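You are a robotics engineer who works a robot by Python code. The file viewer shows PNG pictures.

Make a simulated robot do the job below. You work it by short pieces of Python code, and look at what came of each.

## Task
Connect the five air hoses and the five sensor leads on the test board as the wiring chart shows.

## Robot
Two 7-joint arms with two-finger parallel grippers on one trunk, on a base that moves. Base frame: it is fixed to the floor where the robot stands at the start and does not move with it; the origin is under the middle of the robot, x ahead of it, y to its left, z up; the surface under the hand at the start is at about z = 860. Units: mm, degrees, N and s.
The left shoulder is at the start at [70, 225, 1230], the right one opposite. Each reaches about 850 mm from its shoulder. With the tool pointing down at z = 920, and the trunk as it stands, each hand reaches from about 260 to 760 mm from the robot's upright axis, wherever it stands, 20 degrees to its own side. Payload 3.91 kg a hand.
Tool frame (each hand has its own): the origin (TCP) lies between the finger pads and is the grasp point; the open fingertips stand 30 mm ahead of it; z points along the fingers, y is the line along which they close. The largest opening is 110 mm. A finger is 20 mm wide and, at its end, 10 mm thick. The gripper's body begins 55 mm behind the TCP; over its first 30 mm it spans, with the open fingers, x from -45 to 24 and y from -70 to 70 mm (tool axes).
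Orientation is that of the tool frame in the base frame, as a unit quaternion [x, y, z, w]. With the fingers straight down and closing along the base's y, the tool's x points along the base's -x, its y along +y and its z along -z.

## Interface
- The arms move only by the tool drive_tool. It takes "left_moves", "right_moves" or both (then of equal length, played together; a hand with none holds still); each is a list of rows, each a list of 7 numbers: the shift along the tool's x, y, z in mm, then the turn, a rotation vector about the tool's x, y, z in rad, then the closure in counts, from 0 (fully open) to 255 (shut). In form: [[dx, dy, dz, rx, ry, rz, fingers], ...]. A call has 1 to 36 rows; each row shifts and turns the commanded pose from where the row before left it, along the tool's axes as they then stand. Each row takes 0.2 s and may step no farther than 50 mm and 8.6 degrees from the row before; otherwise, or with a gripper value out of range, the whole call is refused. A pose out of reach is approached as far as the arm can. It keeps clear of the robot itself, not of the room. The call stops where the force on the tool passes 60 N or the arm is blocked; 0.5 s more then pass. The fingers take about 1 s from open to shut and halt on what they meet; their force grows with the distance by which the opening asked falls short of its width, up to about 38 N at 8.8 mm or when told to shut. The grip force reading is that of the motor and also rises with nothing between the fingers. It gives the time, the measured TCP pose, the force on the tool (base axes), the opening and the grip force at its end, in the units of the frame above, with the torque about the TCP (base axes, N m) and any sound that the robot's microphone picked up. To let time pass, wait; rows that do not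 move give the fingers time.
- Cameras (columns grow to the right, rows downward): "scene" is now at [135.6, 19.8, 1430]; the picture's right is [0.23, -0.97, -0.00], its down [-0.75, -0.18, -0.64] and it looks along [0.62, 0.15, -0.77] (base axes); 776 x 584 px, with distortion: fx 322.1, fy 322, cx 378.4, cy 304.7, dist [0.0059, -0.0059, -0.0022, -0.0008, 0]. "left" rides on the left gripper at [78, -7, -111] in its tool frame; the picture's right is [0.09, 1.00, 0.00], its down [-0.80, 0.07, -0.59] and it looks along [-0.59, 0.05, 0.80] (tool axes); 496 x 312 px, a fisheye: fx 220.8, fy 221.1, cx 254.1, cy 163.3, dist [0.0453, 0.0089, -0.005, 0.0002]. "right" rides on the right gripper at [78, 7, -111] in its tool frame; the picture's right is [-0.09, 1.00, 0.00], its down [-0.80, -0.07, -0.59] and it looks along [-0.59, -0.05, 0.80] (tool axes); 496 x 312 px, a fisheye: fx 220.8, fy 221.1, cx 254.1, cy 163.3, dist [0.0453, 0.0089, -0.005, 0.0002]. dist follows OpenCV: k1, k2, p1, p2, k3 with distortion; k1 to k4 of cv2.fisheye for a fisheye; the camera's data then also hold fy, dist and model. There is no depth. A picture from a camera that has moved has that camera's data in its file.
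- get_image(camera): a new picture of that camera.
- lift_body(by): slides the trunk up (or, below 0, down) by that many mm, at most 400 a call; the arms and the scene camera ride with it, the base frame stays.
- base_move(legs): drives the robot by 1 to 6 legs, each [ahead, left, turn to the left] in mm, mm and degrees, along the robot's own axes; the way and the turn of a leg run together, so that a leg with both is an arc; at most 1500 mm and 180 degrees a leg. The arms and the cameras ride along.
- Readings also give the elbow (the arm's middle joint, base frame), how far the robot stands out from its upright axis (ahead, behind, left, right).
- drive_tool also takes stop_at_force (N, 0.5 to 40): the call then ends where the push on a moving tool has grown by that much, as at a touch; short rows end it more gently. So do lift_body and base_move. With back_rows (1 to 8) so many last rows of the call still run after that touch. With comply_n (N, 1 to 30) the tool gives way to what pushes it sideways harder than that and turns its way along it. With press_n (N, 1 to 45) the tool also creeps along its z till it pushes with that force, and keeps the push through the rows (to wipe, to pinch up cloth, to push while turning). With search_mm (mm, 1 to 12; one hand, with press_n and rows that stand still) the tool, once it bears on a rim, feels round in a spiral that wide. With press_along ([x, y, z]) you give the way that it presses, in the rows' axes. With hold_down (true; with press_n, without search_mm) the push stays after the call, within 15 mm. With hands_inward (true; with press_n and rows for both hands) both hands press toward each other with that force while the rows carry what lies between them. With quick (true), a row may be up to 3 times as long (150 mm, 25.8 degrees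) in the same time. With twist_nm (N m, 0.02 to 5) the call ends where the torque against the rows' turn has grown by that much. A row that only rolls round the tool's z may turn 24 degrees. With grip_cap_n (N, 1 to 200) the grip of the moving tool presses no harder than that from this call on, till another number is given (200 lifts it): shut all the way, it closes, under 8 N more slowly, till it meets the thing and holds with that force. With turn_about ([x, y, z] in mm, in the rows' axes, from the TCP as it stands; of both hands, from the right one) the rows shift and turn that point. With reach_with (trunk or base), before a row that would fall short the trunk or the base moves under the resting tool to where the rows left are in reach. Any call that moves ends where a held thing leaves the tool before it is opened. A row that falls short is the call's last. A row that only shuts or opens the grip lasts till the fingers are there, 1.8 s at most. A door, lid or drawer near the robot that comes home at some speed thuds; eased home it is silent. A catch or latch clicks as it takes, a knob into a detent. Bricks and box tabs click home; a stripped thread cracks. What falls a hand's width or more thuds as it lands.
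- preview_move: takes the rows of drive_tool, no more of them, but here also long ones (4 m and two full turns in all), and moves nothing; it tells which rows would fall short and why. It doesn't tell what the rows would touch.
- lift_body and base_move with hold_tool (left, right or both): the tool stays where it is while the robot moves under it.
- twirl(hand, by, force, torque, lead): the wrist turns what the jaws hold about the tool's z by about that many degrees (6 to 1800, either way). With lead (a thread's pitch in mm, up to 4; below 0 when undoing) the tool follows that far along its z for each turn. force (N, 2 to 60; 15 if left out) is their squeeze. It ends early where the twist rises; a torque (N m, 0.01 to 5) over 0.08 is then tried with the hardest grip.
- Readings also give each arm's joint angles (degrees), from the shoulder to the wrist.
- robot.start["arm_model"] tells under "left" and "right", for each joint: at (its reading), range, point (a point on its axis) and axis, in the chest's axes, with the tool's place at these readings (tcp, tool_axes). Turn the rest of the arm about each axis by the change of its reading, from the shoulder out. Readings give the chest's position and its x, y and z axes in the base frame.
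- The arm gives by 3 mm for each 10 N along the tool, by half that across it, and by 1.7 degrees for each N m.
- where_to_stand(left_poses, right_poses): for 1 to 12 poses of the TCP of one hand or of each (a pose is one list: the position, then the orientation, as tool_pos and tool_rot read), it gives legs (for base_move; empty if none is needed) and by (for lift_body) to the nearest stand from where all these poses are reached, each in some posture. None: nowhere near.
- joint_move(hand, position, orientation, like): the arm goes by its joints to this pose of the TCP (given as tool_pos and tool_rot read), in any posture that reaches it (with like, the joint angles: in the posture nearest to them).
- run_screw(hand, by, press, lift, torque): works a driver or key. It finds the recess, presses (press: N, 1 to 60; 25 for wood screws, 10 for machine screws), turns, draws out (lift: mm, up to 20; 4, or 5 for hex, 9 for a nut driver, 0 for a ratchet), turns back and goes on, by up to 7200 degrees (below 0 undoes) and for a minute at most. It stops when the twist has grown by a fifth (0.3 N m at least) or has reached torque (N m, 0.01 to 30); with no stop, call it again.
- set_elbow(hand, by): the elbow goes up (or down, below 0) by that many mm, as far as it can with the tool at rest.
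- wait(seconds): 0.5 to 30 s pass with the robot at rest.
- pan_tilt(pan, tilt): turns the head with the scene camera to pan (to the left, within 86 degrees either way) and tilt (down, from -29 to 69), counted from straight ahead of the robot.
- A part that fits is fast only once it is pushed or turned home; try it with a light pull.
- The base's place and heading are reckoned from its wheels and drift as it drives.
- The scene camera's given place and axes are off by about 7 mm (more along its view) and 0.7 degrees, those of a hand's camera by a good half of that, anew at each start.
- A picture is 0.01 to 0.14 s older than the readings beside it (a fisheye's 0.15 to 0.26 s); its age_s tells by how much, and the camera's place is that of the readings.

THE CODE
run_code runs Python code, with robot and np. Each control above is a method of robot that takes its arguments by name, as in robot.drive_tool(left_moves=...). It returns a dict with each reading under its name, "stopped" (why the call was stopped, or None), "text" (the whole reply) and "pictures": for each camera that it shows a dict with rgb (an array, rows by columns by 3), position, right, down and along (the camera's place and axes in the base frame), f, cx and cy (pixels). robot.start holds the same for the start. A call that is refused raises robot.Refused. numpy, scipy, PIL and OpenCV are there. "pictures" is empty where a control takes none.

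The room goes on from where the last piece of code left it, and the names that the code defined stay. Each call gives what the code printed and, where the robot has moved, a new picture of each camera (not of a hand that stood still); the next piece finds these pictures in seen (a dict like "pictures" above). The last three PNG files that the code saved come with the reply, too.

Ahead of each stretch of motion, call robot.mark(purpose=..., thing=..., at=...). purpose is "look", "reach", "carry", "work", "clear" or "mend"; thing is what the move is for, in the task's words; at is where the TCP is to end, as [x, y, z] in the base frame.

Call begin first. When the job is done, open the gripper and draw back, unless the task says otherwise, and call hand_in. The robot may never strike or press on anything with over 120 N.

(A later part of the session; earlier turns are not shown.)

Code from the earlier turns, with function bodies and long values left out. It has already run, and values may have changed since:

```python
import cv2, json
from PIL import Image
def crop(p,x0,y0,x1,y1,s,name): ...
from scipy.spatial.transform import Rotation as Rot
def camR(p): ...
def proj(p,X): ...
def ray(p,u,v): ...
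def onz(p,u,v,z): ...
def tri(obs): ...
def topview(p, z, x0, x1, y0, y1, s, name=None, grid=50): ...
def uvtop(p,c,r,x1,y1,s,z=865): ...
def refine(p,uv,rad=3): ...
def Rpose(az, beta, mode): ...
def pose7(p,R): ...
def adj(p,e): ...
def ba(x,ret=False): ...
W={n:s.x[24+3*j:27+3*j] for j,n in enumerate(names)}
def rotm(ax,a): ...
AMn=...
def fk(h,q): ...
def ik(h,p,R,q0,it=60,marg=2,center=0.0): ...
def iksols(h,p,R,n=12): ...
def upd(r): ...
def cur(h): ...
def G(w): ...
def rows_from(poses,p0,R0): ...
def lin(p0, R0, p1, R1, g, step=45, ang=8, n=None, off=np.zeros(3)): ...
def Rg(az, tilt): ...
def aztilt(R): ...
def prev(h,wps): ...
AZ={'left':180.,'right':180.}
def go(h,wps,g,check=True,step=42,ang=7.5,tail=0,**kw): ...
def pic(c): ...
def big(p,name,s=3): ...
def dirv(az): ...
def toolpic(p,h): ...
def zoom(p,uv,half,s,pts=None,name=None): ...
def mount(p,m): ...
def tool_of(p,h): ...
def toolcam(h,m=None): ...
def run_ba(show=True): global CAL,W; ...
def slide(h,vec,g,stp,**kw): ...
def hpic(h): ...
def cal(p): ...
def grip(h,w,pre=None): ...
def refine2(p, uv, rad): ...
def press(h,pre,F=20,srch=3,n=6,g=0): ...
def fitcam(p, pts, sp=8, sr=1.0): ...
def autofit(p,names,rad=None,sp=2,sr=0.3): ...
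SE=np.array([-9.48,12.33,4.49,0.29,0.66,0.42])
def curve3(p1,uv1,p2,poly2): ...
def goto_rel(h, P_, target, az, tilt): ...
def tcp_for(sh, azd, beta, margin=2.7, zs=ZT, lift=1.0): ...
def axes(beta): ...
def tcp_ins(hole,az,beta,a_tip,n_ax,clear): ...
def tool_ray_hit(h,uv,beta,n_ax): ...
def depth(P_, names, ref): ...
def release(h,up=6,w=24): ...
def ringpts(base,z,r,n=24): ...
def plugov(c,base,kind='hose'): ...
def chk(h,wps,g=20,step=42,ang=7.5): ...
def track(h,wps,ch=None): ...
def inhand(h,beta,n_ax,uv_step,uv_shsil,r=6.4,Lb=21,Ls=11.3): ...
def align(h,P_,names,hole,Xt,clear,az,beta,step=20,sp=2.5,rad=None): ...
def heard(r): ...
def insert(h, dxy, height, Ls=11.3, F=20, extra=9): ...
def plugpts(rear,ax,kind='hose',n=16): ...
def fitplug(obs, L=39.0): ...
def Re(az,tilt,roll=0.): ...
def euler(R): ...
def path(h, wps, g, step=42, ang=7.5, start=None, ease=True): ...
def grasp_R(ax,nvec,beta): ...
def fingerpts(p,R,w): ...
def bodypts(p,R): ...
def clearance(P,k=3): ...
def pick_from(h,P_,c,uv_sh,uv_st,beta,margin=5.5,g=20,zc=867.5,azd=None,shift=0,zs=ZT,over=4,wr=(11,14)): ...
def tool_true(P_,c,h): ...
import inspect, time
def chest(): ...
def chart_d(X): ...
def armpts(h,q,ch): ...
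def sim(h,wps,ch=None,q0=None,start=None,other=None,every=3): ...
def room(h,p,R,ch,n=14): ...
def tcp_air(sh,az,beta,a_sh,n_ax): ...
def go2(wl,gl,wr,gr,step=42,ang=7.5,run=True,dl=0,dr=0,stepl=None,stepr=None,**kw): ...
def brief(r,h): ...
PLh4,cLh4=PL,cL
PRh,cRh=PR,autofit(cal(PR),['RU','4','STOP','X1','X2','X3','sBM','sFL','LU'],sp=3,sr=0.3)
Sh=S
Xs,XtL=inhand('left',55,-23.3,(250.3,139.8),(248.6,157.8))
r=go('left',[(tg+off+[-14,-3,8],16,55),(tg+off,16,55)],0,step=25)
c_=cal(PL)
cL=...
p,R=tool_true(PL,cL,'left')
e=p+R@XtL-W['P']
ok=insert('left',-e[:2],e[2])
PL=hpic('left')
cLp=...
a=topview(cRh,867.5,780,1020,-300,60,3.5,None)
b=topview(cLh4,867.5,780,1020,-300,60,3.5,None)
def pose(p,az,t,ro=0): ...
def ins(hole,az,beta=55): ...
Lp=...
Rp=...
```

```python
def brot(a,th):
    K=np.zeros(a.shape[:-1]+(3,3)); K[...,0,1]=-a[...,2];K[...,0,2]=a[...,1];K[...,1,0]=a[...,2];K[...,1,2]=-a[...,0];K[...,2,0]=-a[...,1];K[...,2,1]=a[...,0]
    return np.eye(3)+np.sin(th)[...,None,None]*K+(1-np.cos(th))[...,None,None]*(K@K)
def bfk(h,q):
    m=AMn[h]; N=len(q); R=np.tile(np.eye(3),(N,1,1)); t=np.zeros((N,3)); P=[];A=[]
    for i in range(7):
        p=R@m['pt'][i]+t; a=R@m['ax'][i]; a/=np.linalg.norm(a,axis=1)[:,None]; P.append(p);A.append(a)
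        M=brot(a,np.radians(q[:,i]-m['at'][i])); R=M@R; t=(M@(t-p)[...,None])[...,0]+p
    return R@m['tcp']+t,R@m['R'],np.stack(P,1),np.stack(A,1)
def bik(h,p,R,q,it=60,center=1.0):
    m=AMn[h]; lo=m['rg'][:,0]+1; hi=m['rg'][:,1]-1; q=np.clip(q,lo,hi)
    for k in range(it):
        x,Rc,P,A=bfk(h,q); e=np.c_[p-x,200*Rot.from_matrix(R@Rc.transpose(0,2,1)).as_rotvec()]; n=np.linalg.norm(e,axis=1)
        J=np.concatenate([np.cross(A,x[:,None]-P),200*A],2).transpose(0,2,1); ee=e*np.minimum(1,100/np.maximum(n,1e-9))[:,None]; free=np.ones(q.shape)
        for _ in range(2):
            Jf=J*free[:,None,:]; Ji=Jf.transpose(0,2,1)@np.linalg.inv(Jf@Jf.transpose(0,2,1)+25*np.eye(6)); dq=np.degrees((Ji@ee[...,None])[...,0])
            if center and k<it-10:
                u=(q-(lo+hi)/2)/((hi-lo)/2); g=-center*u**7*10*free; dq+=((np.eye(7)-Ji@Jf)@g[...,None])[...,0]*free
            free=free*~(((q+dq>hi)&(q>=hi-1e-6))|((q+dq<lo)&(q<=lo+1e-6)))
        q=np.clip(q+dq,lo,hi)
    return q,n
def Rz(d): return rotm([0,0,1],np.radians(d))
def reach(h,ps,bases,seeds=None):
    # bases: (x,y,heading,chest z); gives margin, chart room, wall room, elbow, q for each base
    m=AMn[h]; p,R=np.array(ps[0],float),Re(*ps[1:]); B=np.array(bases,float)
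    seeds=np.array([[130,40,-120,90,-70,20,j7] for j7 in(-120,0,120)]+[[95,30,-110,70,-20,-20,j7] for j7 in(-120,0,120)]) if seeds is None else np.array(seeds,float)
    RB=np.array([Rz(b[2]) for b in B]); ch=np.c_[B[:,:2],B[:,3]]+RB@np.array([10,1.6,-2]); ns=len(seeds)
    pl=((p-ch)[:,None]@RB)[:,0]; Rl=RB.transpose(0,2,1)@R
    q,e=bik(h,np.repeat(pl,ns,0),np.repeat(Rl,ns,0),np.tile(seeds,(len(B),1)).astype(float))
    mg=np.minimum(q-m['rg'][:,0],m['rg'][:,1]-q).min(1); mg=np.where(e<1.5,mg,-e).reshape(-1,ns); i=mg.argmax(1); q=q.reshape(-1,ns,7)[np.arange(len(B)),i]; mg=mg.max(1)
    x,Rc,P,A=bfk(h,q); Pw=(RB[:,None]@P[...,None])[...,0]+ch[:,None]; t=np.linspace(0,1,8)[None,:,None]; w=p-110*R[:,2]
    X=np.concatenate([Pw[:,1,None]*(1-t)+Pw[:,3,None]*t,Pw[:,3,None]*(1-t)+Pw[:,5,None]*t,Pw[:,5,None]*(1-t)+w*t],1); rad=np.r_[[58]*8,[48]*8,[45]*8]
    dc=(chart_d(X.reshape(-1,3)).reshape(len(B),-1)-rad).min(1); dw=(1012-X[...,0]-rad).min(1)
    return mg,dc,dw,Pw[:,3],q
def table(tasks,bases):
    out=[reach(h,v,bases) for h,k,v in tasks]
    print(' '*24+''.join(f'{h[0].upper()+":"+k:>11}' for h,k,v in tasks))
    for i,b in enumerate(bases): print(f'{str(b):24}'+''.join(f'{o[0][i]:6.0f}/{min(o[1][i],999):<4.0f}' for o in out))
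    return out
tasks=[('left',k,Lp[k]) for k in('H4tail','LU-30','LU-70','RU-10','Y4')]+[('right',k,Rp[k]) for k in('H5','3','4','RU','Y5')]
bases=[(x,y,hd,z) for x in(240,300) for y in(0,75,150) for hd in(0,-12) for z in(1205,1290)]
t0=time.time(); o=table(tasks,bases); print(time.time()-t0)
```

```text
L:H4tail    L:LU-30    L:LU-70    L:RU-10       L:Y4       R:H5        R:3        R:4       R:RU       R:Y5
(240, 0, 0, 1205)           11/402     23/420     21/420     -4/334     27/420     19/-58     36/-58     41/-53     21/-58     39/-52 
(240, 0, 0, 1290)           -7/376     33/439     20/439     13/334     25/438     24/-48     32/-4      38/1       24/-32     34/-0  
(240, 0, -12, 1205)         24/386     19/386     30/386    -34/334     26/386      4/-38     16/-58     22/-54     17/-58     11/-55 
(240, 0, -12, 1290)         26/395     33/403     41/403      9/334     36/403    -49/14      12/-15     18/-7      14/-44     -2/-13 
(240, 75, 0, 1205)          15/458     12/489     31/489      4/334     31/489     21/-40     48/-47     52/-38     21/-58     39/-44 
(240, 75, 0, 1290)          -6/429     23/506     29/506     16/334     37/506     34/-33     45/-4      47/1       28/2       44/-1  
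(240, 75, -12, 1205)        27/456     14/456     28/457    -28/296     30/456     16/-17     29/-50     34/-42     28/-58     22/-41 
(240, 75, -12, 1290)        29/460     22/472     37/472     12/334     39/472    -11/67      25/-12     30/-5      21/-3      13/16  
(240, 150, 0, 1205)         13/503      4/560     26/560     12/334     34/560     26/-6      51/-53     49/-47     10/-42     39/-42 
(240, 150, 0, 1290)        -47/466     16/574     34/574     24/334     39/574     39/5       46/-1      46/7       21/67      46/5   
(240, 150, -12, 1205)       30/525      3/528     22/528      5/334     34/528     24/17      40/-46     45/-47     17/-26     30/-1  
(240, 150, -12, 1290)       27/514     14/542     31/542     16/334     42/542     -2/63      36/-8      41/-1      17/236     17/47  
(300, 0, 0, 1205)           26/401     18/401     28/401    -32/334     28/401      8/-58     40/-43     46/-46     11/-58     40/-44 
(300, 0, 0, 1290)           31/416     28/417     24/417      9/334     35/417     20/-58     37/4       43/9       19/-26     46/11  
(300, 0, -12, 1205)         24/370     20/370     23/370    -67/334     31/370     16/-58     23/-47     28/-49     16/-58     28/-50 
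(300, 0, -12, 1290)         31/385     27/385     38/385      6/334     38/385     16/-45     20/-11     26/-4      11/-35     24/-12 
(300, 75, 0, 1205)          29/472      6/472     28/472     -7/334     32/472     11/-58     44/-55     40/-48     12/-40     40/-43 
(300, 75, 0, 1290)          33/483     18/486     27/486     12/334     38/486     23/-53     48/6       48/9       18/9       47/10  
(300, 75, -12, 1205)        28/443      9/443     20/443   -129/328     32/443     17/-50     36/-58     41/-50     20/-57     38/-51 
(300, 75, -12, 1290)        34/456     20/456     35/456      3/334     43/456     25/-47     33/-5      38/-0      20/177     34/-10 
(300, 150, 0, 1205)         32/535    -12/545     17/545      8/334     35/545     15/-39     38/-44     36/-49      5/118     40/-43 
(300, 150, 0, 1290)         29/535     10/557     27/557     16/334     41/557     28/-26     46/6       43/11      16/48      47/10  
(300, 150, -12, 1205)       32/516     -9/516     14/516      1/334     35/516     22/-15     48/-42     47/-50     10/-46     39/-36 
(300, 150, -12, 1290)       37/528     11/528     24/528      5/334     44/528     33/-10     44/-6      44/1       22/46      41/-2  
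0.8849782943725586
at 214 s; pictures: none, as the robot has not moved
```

```python
Rp['3b']=(ins('3',70),70,58); Lp['H5']=((926,-172,892),112,-35)
tasks=[('left',k,Lp[k]) for k in('H4tail','LU-30','LU-70','RU-10','Y4','H5')]+[('right',k,Rp[k]) for k in('H5','3','3b','RU','Y5')]
bases=[(x,y,hd,z) for x in(250,310) for y in(75,150,225,300) for hd in(0,-15) for z in(1290,1360)]
o=table(tasks,bases)
```

```text
L:H4tail    L:LU-30    L:LU-70    L:RU-10       L:Y4       L:H5       R:H5        R:3       R:3b       R:RU       R:Y5
(250, 75, 0, 1290)           8/452     22/502     28/502     17/334     37/502    -59/288     32/-40     46/-1      50/-28     26/0       46/2   
(250, 75, 0, 1360)         -42/499     34/521     28/521     15/334     25/515    -87/283     27/2       41/36      47/8       16/86      35/35  
(250, 75, -15, 1290)        33/459     22/459     37/459     10/334     40/459      8/271    -11/-26     22/-14     29/-50     20/-23      9/17  
(250, 75, -15, 1360)        25/461     31/480     43/480     11/334     48/480    -28/135    -70/-4      17/21      26/-15     16/-31    -23/56  
(250, 150, 0, 1290)         -4/502     15/571     33/571     22/334     39/571   -110/314     38/-3      46/-1      43/-26     22/58      46/3   
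(250, 150, 0, 1360)       -123/519     27/588     31/588     16/334     32/581   -274/296     33/41      42/41      47/7       15/236     36/47  
(250, 150, -15, 1290)       36/524     13/530     29/530     12/334     43/530    -34/280     -4/81      33/-9      41/-36     17/238     16/48  
(250, 150, -15, 1360)       22/510     26/548     39/548     14/334     49/548   -104/251    -95/159     28/35      37/-1      27/13     -25/140 
(250, 225, 0, 1290)        -68/535     11/629     27/642     22/334     41/614   -168/316     40/37      45/4       40/-18     13/-2      45/28  
(250, 225, 0, 1360)        -65/405     23/629     34/657     21/334     31/614   -301/317     30/85      41/51      48/20      21/29      30/79  
(250, 225, -15, 1290)       32/535      7/602     21/602     13/334     44/602   -197/289     -7/162     41/15      48/-5      22/25      12/94  
(250, 225, -15, 1360)       15/535     21/618     32/618     17/334     49/614   -224/311    -92/105     36/60      45/26      33/63     -78/150 
(250, 300, 0, 1290)       -131/535     10/629     23/681     21/334     34/614   -229/319     42/108     40/37      40/23      12/61      37/82  
(250, 300, 0, 1360)       -108/513     23/629     34/681     16/334     23/614   -338/321     18/146     37/80      47/56      25/80      17/142 
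(250, 300, -15, 1290)       19/535      6/629     16/674     13/334     45/614   -162/315    -39/160     38/57      48/40      18/97     -20/156 
(250, 300, -15, 1360)      -40/497     19/629     28/681     19/334     49/614   -156/312    -63/288     33/98      44/67      30/117    -91/299 
(310, 75, 0, 1290)          33/484     17/484     27/484     10/334     39/484    -32/313     21/-56     48/7       39/-12     20/134     48/13  
(310, 75, 0, 1360)          25/483     30/503     26/503     11/334     45/503    -48/307     33/-34     43/50      46/25      19/67      51/45  
(310, 75, -15, 1290)        35/446     20/446     34/446      1/334     45/446     26/319     22/-46     30/-7      35/-39     21/179     30/-12 
(310, 75, -15, 1360)        41/467     19/467     42/467      4/334     51/467     16/307     16/-4      26/28      32/-7      16/215     23/30  
(310, 150, 0, 1290)         33/535     10/555     26/555     16/334     41/555    -97/306     26/-28     43/7       32/-13     14/49      48/11  
(310, 150, 0, 1360)         21/527     23/572     27/572     14/334     46/572   -114/299     37/-15     43/52      42/22      15/102     51/44  
(310, 150, -15, 1290)       38/518     11/518     23/518      1/334     46/518      1/303     30/-9      41/-7      44/-35     21/205     38/-3  
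(310, 150, -15, 1360)       43/535     22/537     35/537      4/334     51/537    -24/299     25/23      37/33      44/-10     20/241     30/41  
(310, 225, 0, 1290)         20/535      5/627     18/627     19/334     43/614   -148/321     34/5       41/11      29/-18     11/94      47/18  
(310, 225, 0, 1360)         10/535     19/629     29/642     17/334     47/614   -162/320     46/18      40/60      38/22      11/27      50/51  
(310, 225, -15, 1290)       39/535      5/591     15/591      3/334     47/591    -53/320     36/28      43/-2      41/-32     14/247     43/20  
(310, 225, -15, 1360)       44/535     19/608     27/608      8/334     51/608    -74/318     27/74      38/42      44/5       19/43      30/71  
(310, 300, 0, 1290)          6/535      5/629     14/681     13/334     43/614   -215/321     37/85      39/24      28/9        7/40      45/40  
(310, 300, 0, 1360)        -24/481     19/629     26/681     13/334     40/614   -225/321     47/98      35/74      38/46      21/62      49/85  
(310, 300, -15, 1290)       40/535      3/629      9/665      5/334     47/614   -123/312     37/97      40/25      40/11      12/80      38/72  
(310, 300, -15, 1360)       32/535     17/629     22/679     11/334     51/614   -249/313     21/133     35/70      44/41      25/101     18/134
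at 214 s; pictures: none, as the robot has not moved
```

```python
Lp['top']=((770,100,1378),-20,55); Lp['LU-50']=(ins('LU',-50),-50,55); Lp['RU-30']=(ins('RU',-30),-30,60); Rp['take']=((790,60,1000),90,60); Rp['top']=((720,60,1300),60,55)
tasks=[('left',k,Lp[k]) for k in('H4tail','top','LU-50','LU-70','RU-10','RU-30','Y4')]+[('right',k,Rp[k]) for k in('H5','take','3','4','top','Y5')]
bases=[(x,y,hd,z) for x in(280,300) for y in(220,270) for hd in(-5,-10) for z in(1360,1400)]
o=table(tasks,bases)
```

```text
L:H4tail      L:top    L:LU-50    L:LU-70    L:RU-10    L:RU-30       L:Y4       R:H5     R:take        R:3        R:4      R:top       R:Y5
(280, 220, -5, 1360)        -2/532     17/419     25/633     32/633     18/334     19/372     47/614     36/68      36/62      40/46      39/51      15/175     37/63  
(280, 220, -5, 1400)      -104/535     18/419     32/645     31/645     20/334     23/372     46/614     20/100     33/79      38/71      37/76      14/193     22/102 
(280, 220, -10, 1360)       19/535     15/419     24/621     30/621     15/334     16/372     49/614     24/84      34/59      39/44      38/49      19/180     24/83  
(280, 220, -10, 1400)       -4/535     16/419     32/633     33/633     18/334     19/372     49/614    -38/58      32/75      36/70      35/74      18/195      5/117 
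(280, 270, -5, 1360)       -19/535     17/419     22/660     29/680     20/334     17/372     48/614     33/102     32/69      38/60      36/67      18/176     31/95  
(280, 270, -5, 1400)      -104/398     17/419     30/660     32/681     17/334     22/372     43/614      5/161     30/87      36/87      35/90      17/196     15/138 
(280, 270, -10, 1360)       11/535     16/419     21/660     27/668     17/334     15/372     49/614     16/126     31/68      37/61      36/65      22/181     17/122 
(280, 270, -10, 1400)      -44/535     16/419     29/660     33/679     19/334     17/372     49/614    -51/224     29/85      35/89      33/91      21/198    -10/130 
(300, 220, -5, 1360)        19/535     16/419     23/629     30/629     15/334     18/372     48/614     42/32      35/67      40/47      38/52      11/174     47/55  
(300, 220, -5, 1400)        -5/524     17/419     31/641     30/641     18/334     20/372     48/614     35/75      34/82      38/72      36/76      10/192     36/83  
(300, 220, -10, 1360)       31/535     14/419     23/617     28/617     12/334     16/372     50/614     33/64      35/61      39/43      38/48      15/178     37/60  
(300, 220, -10, 1400)       18/535     15/419     31/629     31/629     15/334     17/372     51/614     21/97      33/78      37/68      36/72      14/194     22/100 
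(300, 270, -5, 1360)         6/535     16/419     21/660     26/676     17/334     16/372     48/614     42/87      32/71      38/61      36/66      14/174     42/77  
(300, 270, -5, 1400)       -20/535     17/419     29/660     30/681     17/334     18/372     47/614     30/110     31/89      36/85      34/91      13/194     29/113 
(300, 270, -10, 1360)       21/535     15/419     20/660     25/665     14/334     16/372     49/614     34/98      32/68      38/56      35/61      18/179     31/93  
(300, 270, -10, 1400)        3/535     16/419     28/660     31/676     17/334     15/372     51/614      7/155     29/86      35/84      34/87      17/197     15/136
at 214 s; pictures: none, as the robot has not moved
```

```python
robot.mark(purpose='clear',thing='air hose in P',at=[545,285,1150])
r=release('left',up=7,w=21)
p,R=cur('left')
r=go('left',[(p-60*R[:,2],16,55,0,21),(p-150*R[:,2],18,52,0,22),((545,285,1150),55,15,0,22)],22)
S=pic('scene'); PL=hpic('left'); big(S,'s.png',2); big(PL,'l.png',2)
```

```text
t=215.6 left p=[736.6 327.3 960.9] az=15.8 tilt=54.9 roll=0.1 F=[1.0, 0.0, 0.2] w=21.4 gf=0.2 q=[101.2, 42.2, -124.1, 77.9, -30.0, -29.8, -43.6] elbow=[303.0, 414.8, 1240.8] stop=None
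t=218.5 left p=[ 545.6  282.3 1150.6] az=55.4 tilt=14.6 roll=-0.0 F=[-0.5, 0.1, 0.1] w=21.4 gf=0.1 q=[141.8, 30.7, -133.1, 87.4, -84.4, 28.1, 6.8] elbow=[247.1, 365.7, 1407.1] stop=None
at 218 s; pictures: scene, left, s.png, l.png
```

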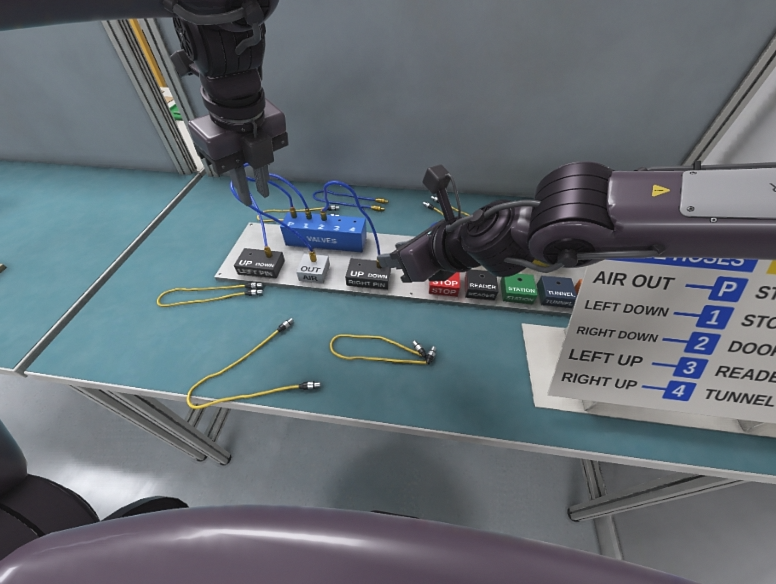

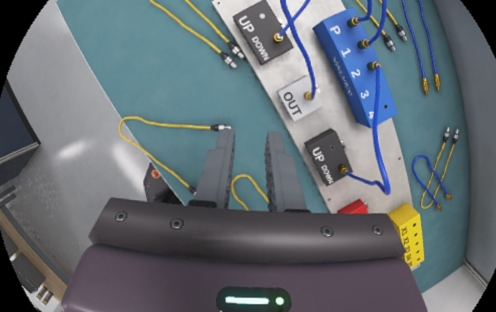

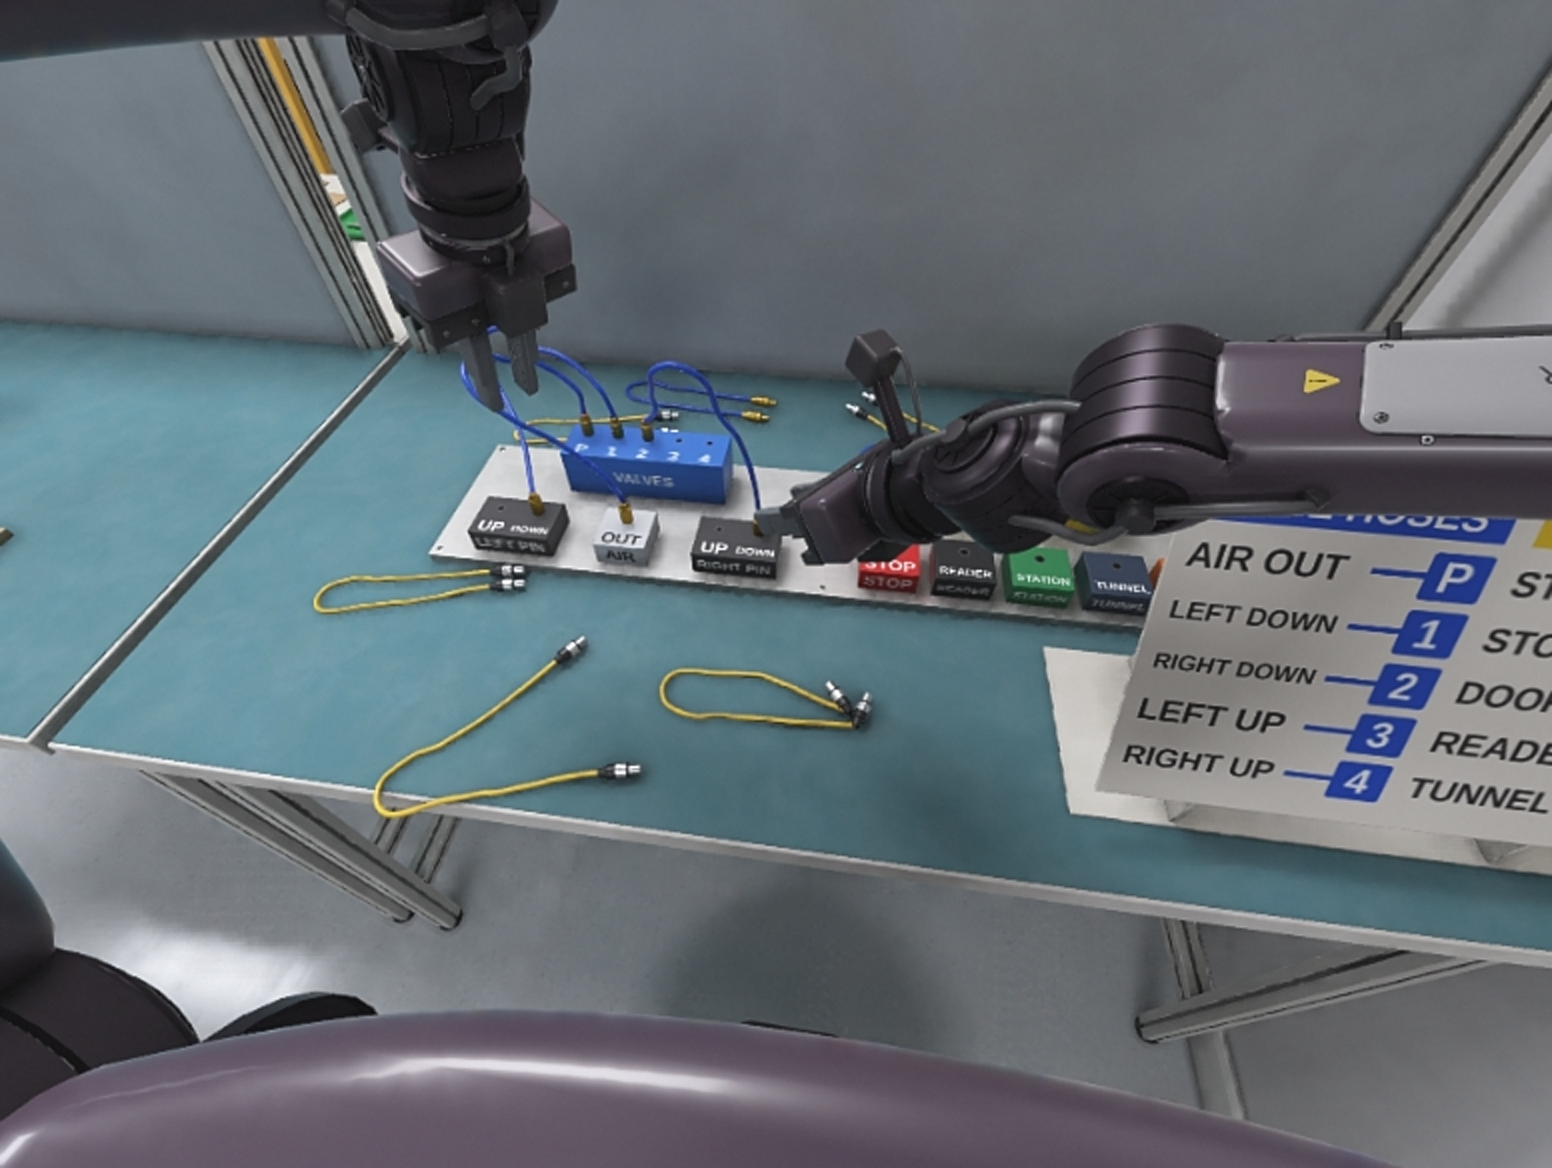

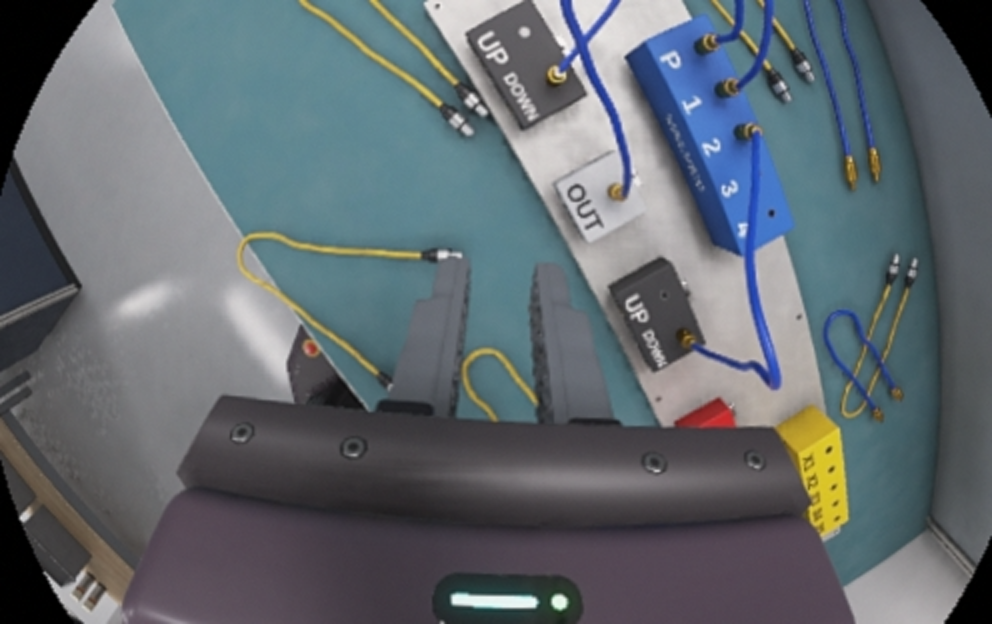

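```python
robot.mark(purpose='reach',thing='air hose behind the board',at=[887,434,1315])
def st(r): print([l for l in r['text'].split('\n') if l.startswith(('clock','trunk','robot x','stands','chest p','stopped','heard','head'))], r['stopped'])
r=upd(robot.lift_body(by=165)); st(r)
r=upd(robot.base_move(legs=[[285,263,-9]])); st(r)
r=upd(robot.pan_tilt(pan=-14,tilt=60)); st(r)
AZ['left']-=9; AZ['right']-=9; brief(r,'left'); brief(r,'right')
S=pic('scene'); PL=hpic('left'); PR=hpic('right'); big(S,'s.png',2); big(PL,'l.png',2); big(PR,'r.png',2)
```

```text
['clock: 221.0', 'trunk travel left (down, up): [-867.0, 73.0]', 'robot x, y, heading: [0.9, 0.1, -0.0]', 'stands out: [599.0, 265.0, 446.0, 444.0]', 'chest position: [6.9, 1.9, 1371.7]', 'head pan, tilt: [8.1, 50.0]'] None
['clock: 224.3', 'trunk travel left (down, up): [-866.0, 74.0]', 'robot x, y, heading: [305.1, 238.8, -9.3]', 'stands out: [598.0, 265.0, 447.0, 444.0]', 'chest position: [313.0, 236.9, 1371.5]', 'head pan, tilt: [8.1, 50.0]'] None
['clock: 225.5', 'trunk travel left (down, up): [-866.0, 74.0]', 'robot x, y, heading: [305.1, 238.8, -9.3]', 'stands out: [598.0, 265.0, 447.0, 444.0]', 'chest position: [312.4, 236.9, 1371.5]', 'head pan, tilt: [-14.0, 60.0]'] None
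t=225.5 left p=[ 889.6  430.1 1314. ] az=45.9 tilt=14.7 roll=-0.0 F=[0.6, -0.2, -0.5] w=21.4 gf=0.0 q=[142.4, 30.4, -134.1, 87.9, -83.5, 28.6, 7.1] elbow=[602.7, 556.5, 1573.2] stop=None
t=225.5 right p=[ 829.2  203.7 1225.8] az=42.8 tilt=52.0 roll=-0.3 F=[0.4, 0.4, 0.1] w=32.4 gf=0.1 q=[118.1, 32.4, -117.8, 115.3, -24.3, -11.0, -59.6] elbow=[551.7, -179.3, 1484.4] stop=None
at 226 s; pictures: scene, right, left, s.png, l.png, r.png
```

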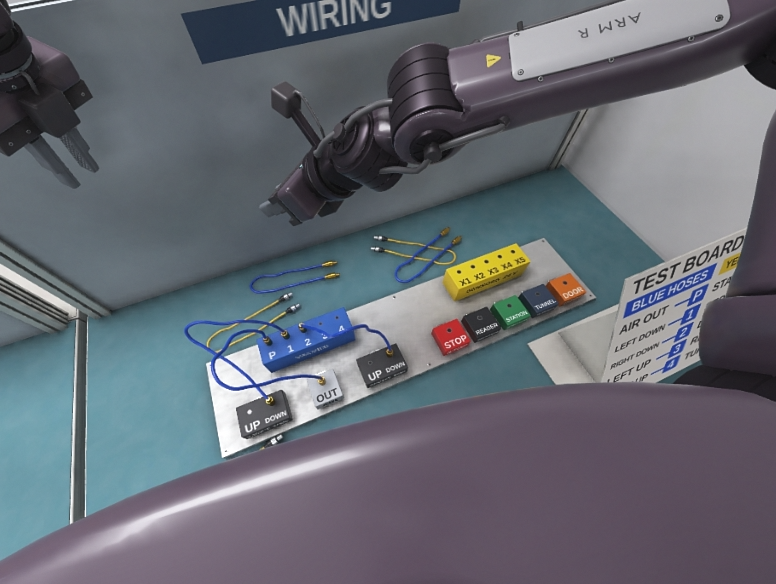

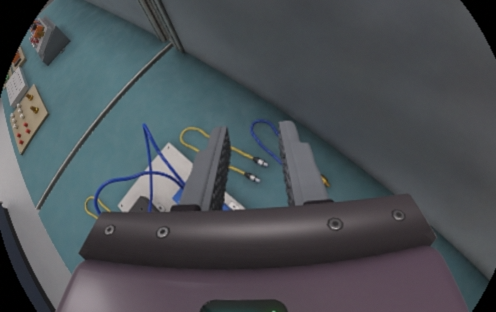

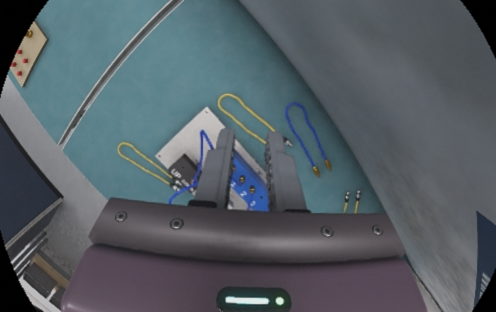

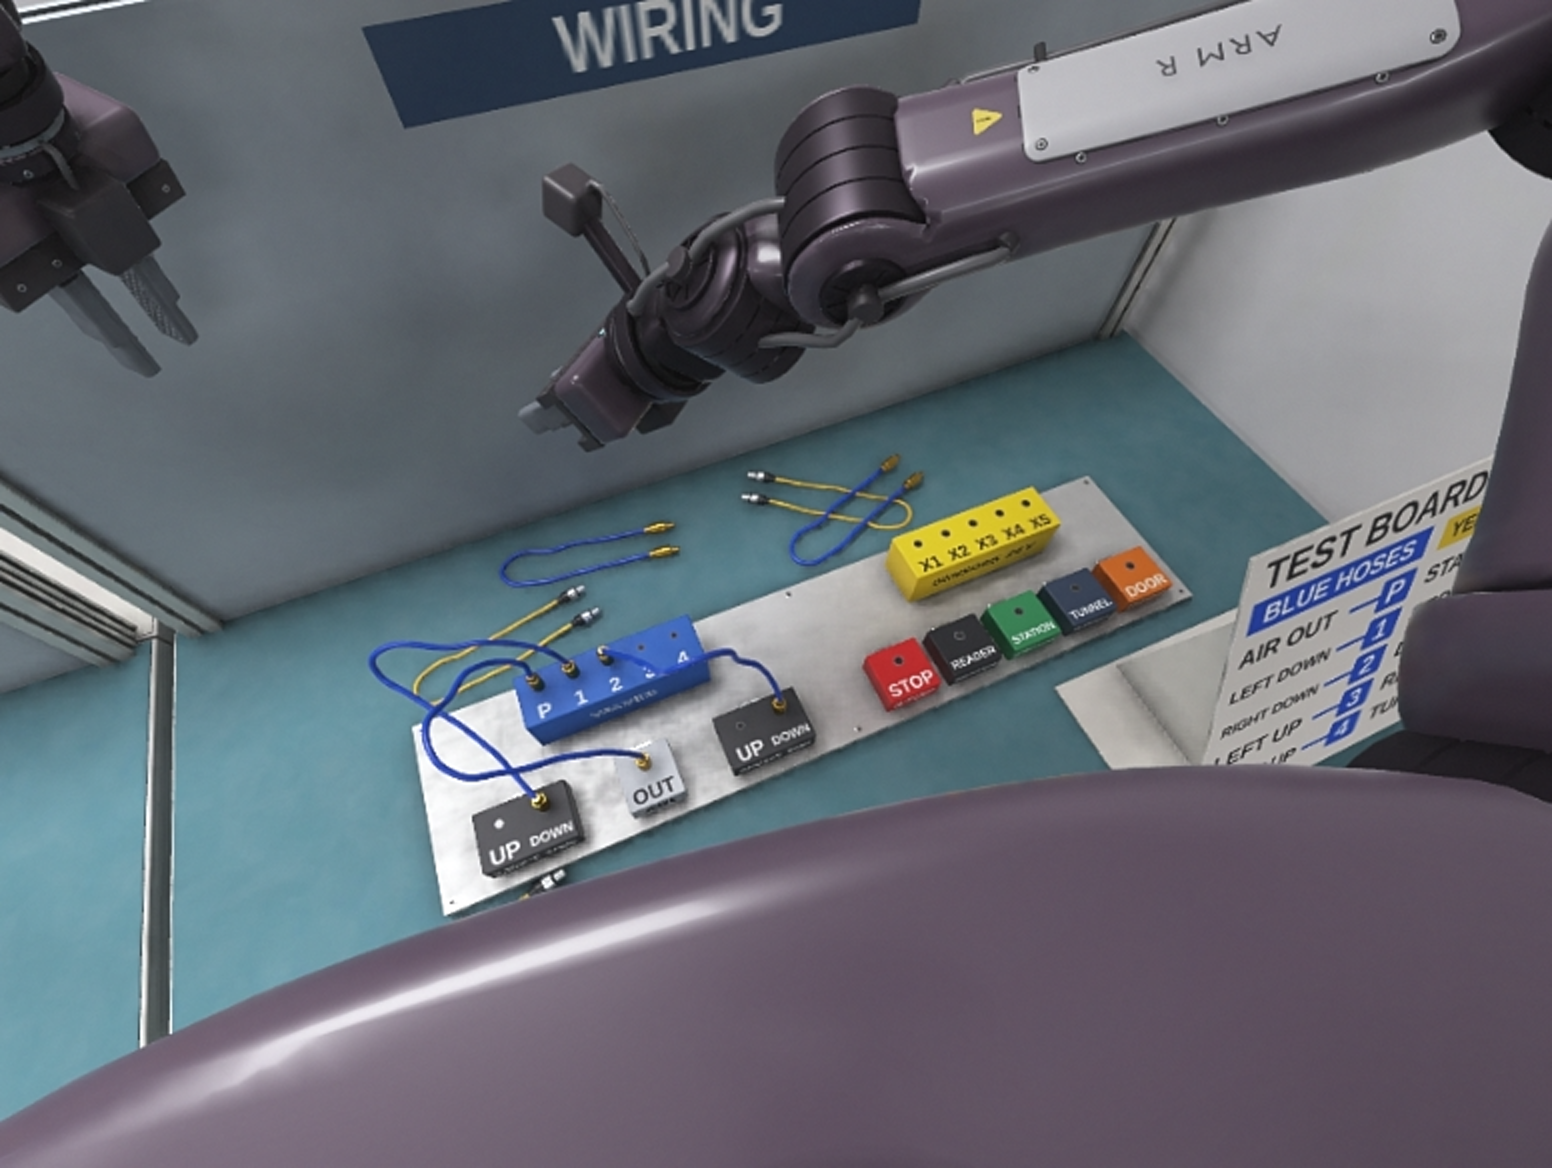

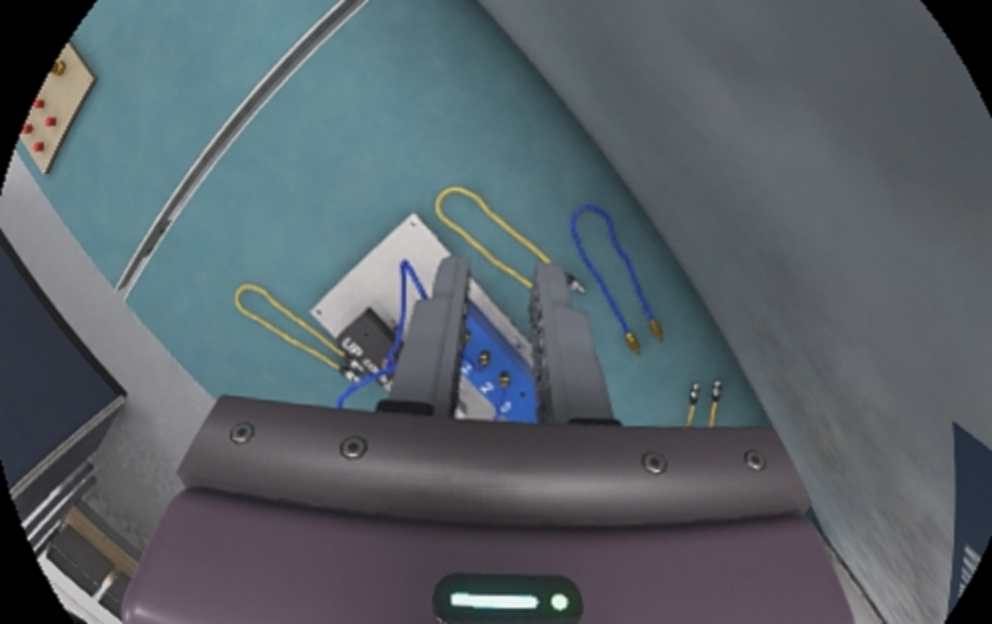

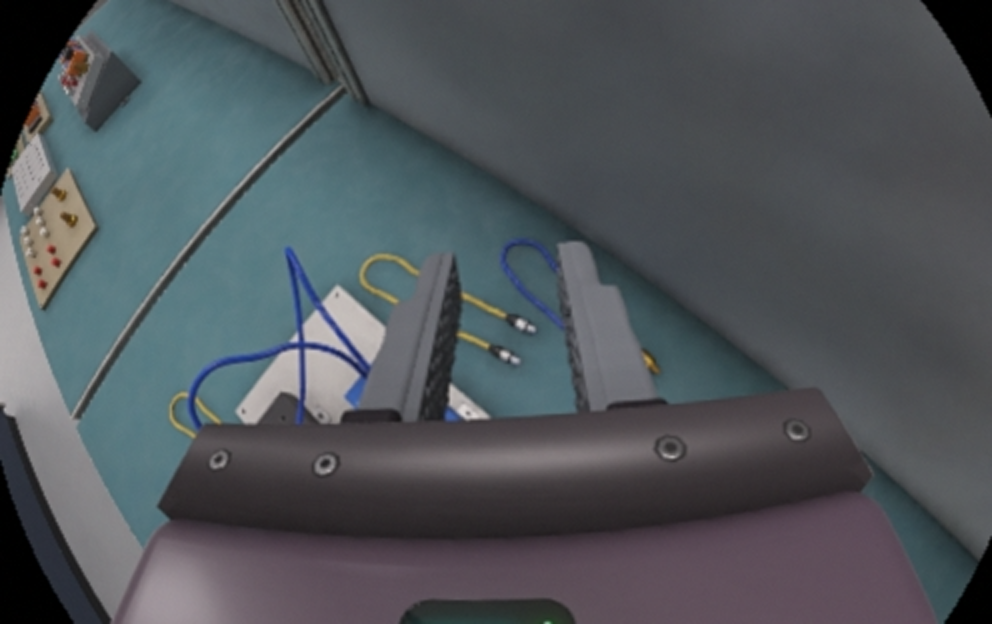

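```python
names=['LU','RU','3','4','X1','X2','X3','X4','X5','STOP','STATION','TUNNEL','DOOR','sFL','sFM','sBM','sBL']
c0=adj(S,SE); im=cv2.resize(S['rgb'],None,fx=2,fy=2,interpolation=cv2.INTER_CUBIC)
print({n:np.round(proj(c0,W[n]),1).tolist() for n in names})
man={'LU':(499,824),'RU':(740,724),'4':(674,636),'X1':(918,543),'X5':(1026,503),'STOP':(898,660),'DOOR':(1130,565),'sFL':(451,902),'sFM':(857,728),'sBM':(788,594)}
c1=fitcam(c0,[(W[n],(u+.5)/2-.5,(v+.5)/2-.5) for n,(u,v) in man.items()],sp=15,sr=1.5)
cS=autofit(c1,names,rad=3,sp=5,sr=0.5)
for P_,h in((PL,'left'),(PR,'right')):
    c=cal(P_); print(h,{n:np.round(proj(c,W[n])*2).tolist() for n in('sFL','sBL','LU','3','4')})
    autofit(c,['sFL','sBL','LU'],rad=3,sp=6,sr=0.15)
print('wall',[np.round(onz(cS,u/2,v/2,861)) for u,v in[(222,627),(600,504),(900,405),(1100,340),(1130,332),(1330,525)]])
print('gusset',[np.round(onz(cS,u/2,v/2,863)) for u,v in[(1056,687),(1116,663),(1230,612)]])
```

```text
{'LU': [242.7, 406.7], 'RU': [363.6, 357.9], '3': [314.1, 319.0], '4': [330.6, 313.0], 'X1': [452.4, 268.1], 'X2': [466.2, 263.0], 'X3': [479.8, 258.0], 'X4': [493.0, 253.1], 'X5': [506.0, 248.3], 'STOP': [442.5, 325.9], 'STATION': [502.2, 301.7], 'TUNNEL': [530.3, 290.3], 'DOOR': [557.2, 279.3], 'sFL': [219.1, 445.9], 'sFM': [422.7, 359.6], 'sBM': [388.2, 293.1], 'sBL': [204.4, 359.8]}
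  cam fix [ 8.18  1.37  0.47  0.55 -0.45  0.19] res [0.3, 0.5, 0.6, 0.2, 0.1, 0.1, 0.0, 0.3, 0.7, 0.1]
  cam fix [ 2.29  0.89  0.78 -0.08  0.2  -0.04] res [0.2, 0.1, 0.1, 0.2, 0.0, 0.1, 0.0, 0.1, 0.1, 0.1, 0.1, 0.4, 0.1, 0.1, 0.3, 0.0, 2.2]
left {'sFL': [317.0, 313.0], 'sBL': [414.0, 222.0], 'LU': [366.0, 333.0], '3': [523.0, 392.0], '4': [540.0, 411.0]}
  cam fix [-0.19 -0.28 -4.75 -0.   -0.03  0.  ] res [0.4, 0.2, 0.3]
right {'sFL': [241.0, 411.0], 'sBL': [337.0, 293.0], 'LU': [283.0, 416.0], '3': [471.0, 455.0], '4': [503.0, 481.0]}
  cam fix [-1.14  2.06 -3.11  0.   -0.03  0.08] res [0.4, 0.6, 0.2]
wall [array([1025.,  688.,  861.]), array([1029.,  204.,  861.]), array([1033., -266.,  861.]), array([1034., -632.,  861.]), array([1031., -689.,  861.]), array([ 611., -685.,  861.])]
gusset [array([ 559., -211.,  863.]), array([ 557., -294.,  863.]), array([ 559., -466.,  863.])]
at 226 s; pictures: none, as the robot has not moved
```

```python
cS2=cS; S2=S; SE2=None
cSh=autofit(adj(Sh,SE),['LU','3','4','sFL','STATION','TUNNEL','STOP'],sp=2,sr=0.2,rad=3)
a=zoom(S,(295,360),(120,60),6); b=zoom(Sh,(330,220),(120,60),6)
Image.fromarray(np.vstack([a,b])).save('z.png')
```

```text
cam fix [-0.54 -0.76  0.31  0.05  0.01  0.05] res [0.2, 0.1, 0.1, 0.2, 0.1, 0.2, 2.2]
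at 226 s; pictures: z.png
```

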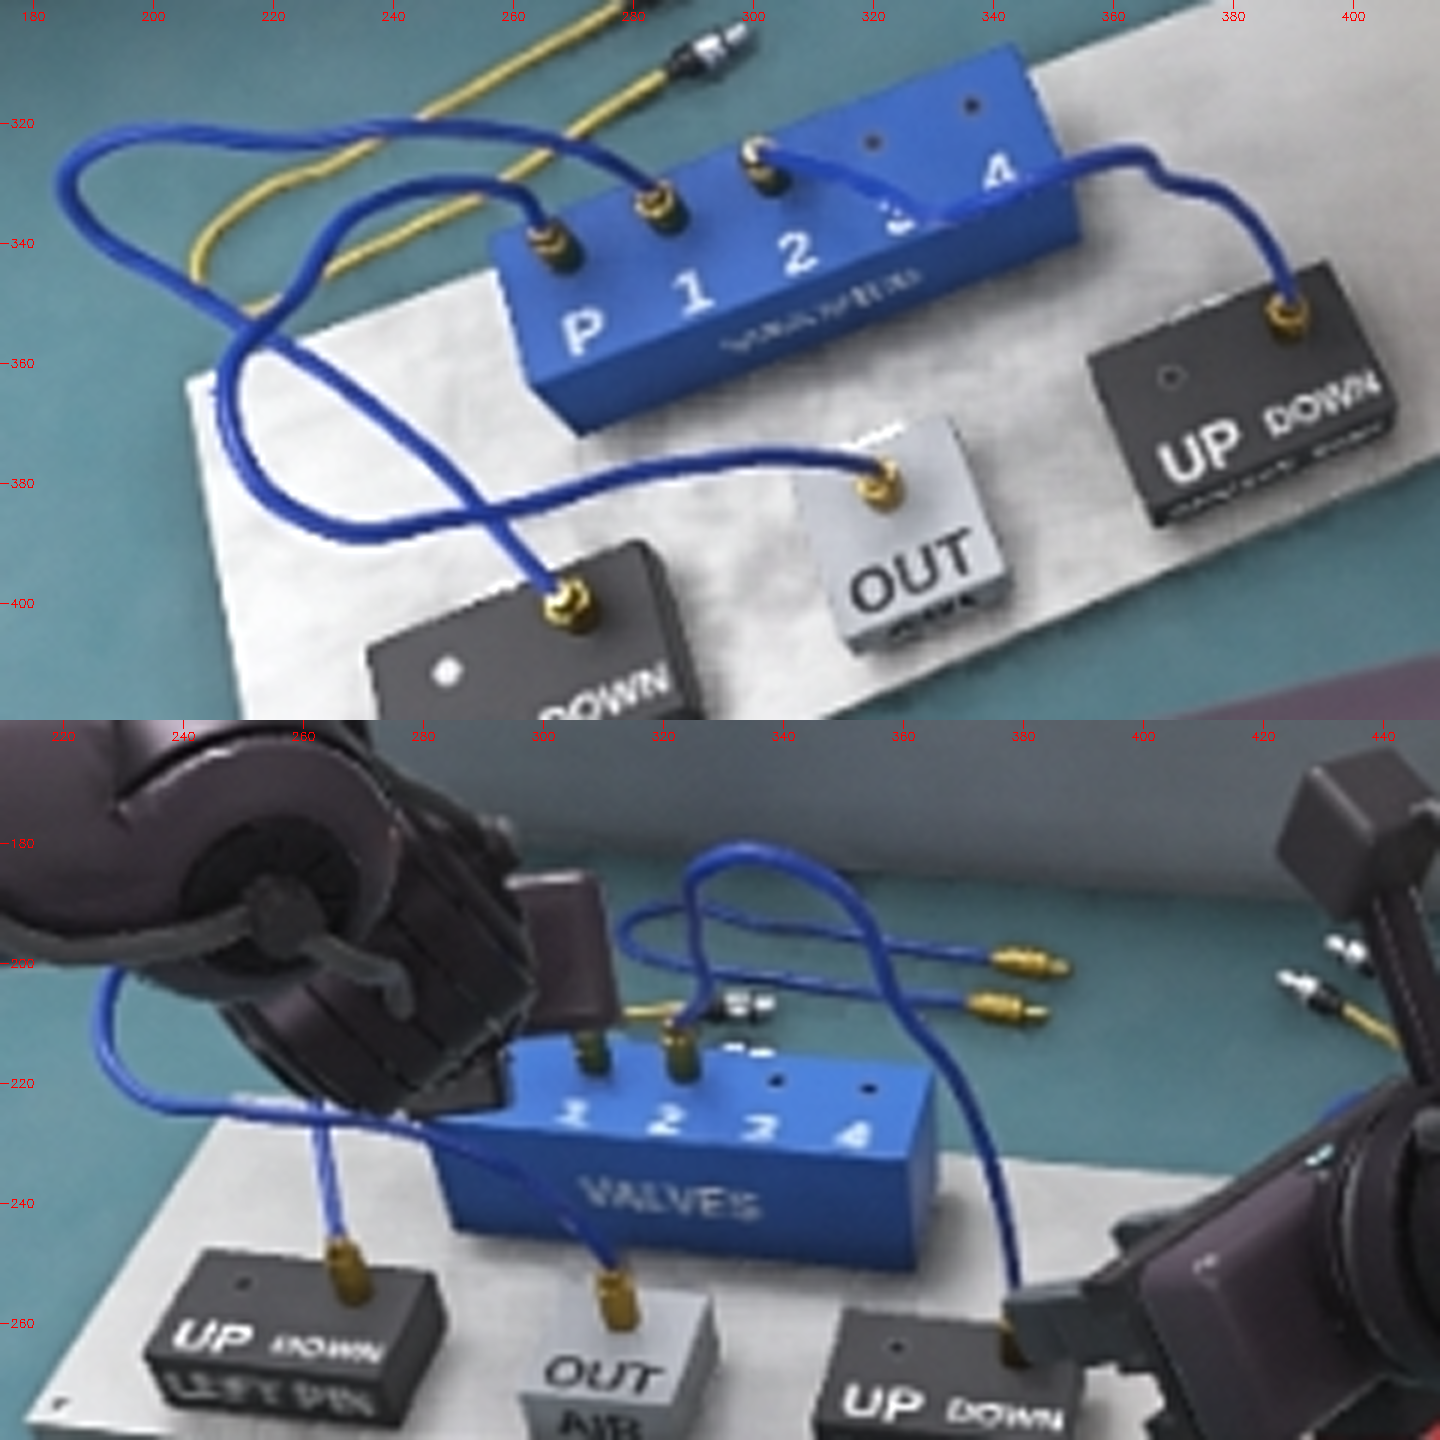

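```python
def z2uv(pts,u0,v0,s,oy=0): return [((x+.5)/s-.5+u0,(y-oy+.5)/s-.5+v0) for x,y in pts]
rd_now=z2uv([(760,152),(850,168),(900,200),(935,215),(1000,192),(1070,165),(1135,155),(1165,180),(1220,195),(1270,245),(1288,295)],175,300,6)
rd_old=z2uv([(682,1025),(703,990),(693,930),(692,880),(720,855),(750,850),(810,870),(860,910),(885,970),(915,1030),(970,1110),(1005,1220),(1018,1290)],210,160,6,720)
ARCH={}
ARCH['RD']=np.array([curve3(cSh,uv,cS,rd_now)[0] for uv in rd_old]); print([(curve3(cSh,uv,cS,rd_now)[0].tolist(),curve3(cSh,uv,cS,rd_now)[1]) for uv in rd_old])
cR=autofit(cal(PR),['sFL','sBL','LU'],rad=3,sp=6,sr=0.15); cL=autofit(cal(PL),['sFL','sBL','LU'],rad=3,sp=6,sr=0.15)
ap_now=z2uv([(548,235),(510,192),(440,182),(360,210),(315,265),(250,330),(225,400),(250,480),(350,533),(490,515),(620,475),(760,457),(880,468)],175,300,6)
ap_r=[(u/2,v/2) for u,v in[(368,373),(345,352),(305,345),(270,354),(225,361),(197,385),(193,410),(200,428)]]
print('AIR-P',[(curve3(cR,uv,cS,ap_now)[0].tolist(),curve3(cR,uv,cS,ap_now)[1]) for uv in ap_r])
ld_now=z2uv([(655,190),(590,150),(500,130),(400,128),(300,143),(170,132),(100,143),(66,185),(100,240),(200,292),(330,375),(440,465),(560,592)],175,300,6)
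ld_r=[(u/2,v/2) for u,v in[(368,368),(340,330),(310,290),(295,258),(289,249),(294,275),(300,320),(302,370),(302,420)]]
print('LD',[(curve3(cR,uv,cS,ld_now)[0].tolist(),curve3(cR,uv,cS,ld_now)[1]) for uv in ld_r])
```

```text
[([759.0, 255.0, 957.0], np.float64(0.1)), ([721.0, 231.0, 1000.0], np.float64(0.1)), ([672.0, 214.0, 1057.0], np.float64(0.1)), ([652.0, 205.0, 1087.0], np.float64(0.1)), ([647.0, 193.0, 1099.0], np.float64(0.2)), ([645.0, 183.0, 1103.0], np.float64(0.0)), ([646.0, 166.0, 1097.0], np.float64(0.0)), ([635.0, 149.0, 1092.0], np.float64(0.0)), ([651.0, 146.0, 1062.0], np.float64(0.0)), ([659.0, 139.0, 1034.0], np.float64(0.0)), ([664.0, 122.0, 1001.0], np.float64(0.0)), ([706.0, 118.0, 918.0], np.float64(0.0)), ([770.0, 122.0, 824.0], np.float64(0.1))]
  cam fix [-1.14  2.06 -3.11  0.   -0.03  0.08] res [0.4, 0.6, 0.2]
  cam fix [-0.19 -0.28 -4.75 -0.   -0.03  0.  ] res [0.4, 0.2, 0.3]
AIR-P [([734.0, 408.0, 795.0], np.float64(0.1)), ([762.0, 348.0, 1006.0], np.float64(0.3)), ([721.0, 445.0, 902.0], np.float64(0.0)), ([702.0, 431.0, 967.0], np.float64(0.2)), ([691.0, 408.0, 1048.0], np.float64(0.1)), ([669.0, 398.0, 1071.0], np.float64(0.0)), ([651.0, 390.0, 1066.0], np.float64(0.1)), ([641.0, 381.0, 1057.0], np.float64(0.2))]
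LD [([766.0, 321.0, 1011.0], np.float64(0.1)), ([774.0, 355.0, 1025.0], np.float64(0.2)), ([782.0, 395.0, 1036.0], np.float64(0.3)), ([791.0, 454.0, 1005.0], np.float64(0.1)), ([794.0, 448.0, 1028.0], np.float64(0.1)), ([783.0, 407.0, 1049.0], np.float64(0.0)), ([750.0, 421.0, 980.0], np.float64(0.1)), ([713.0, 395.0, 961.0], np.float64(0.1)), ([720.0, 303.0, 1081.0], np.float64(0.1))]
at 226 s; pictures: none, as the robot has not moved
```

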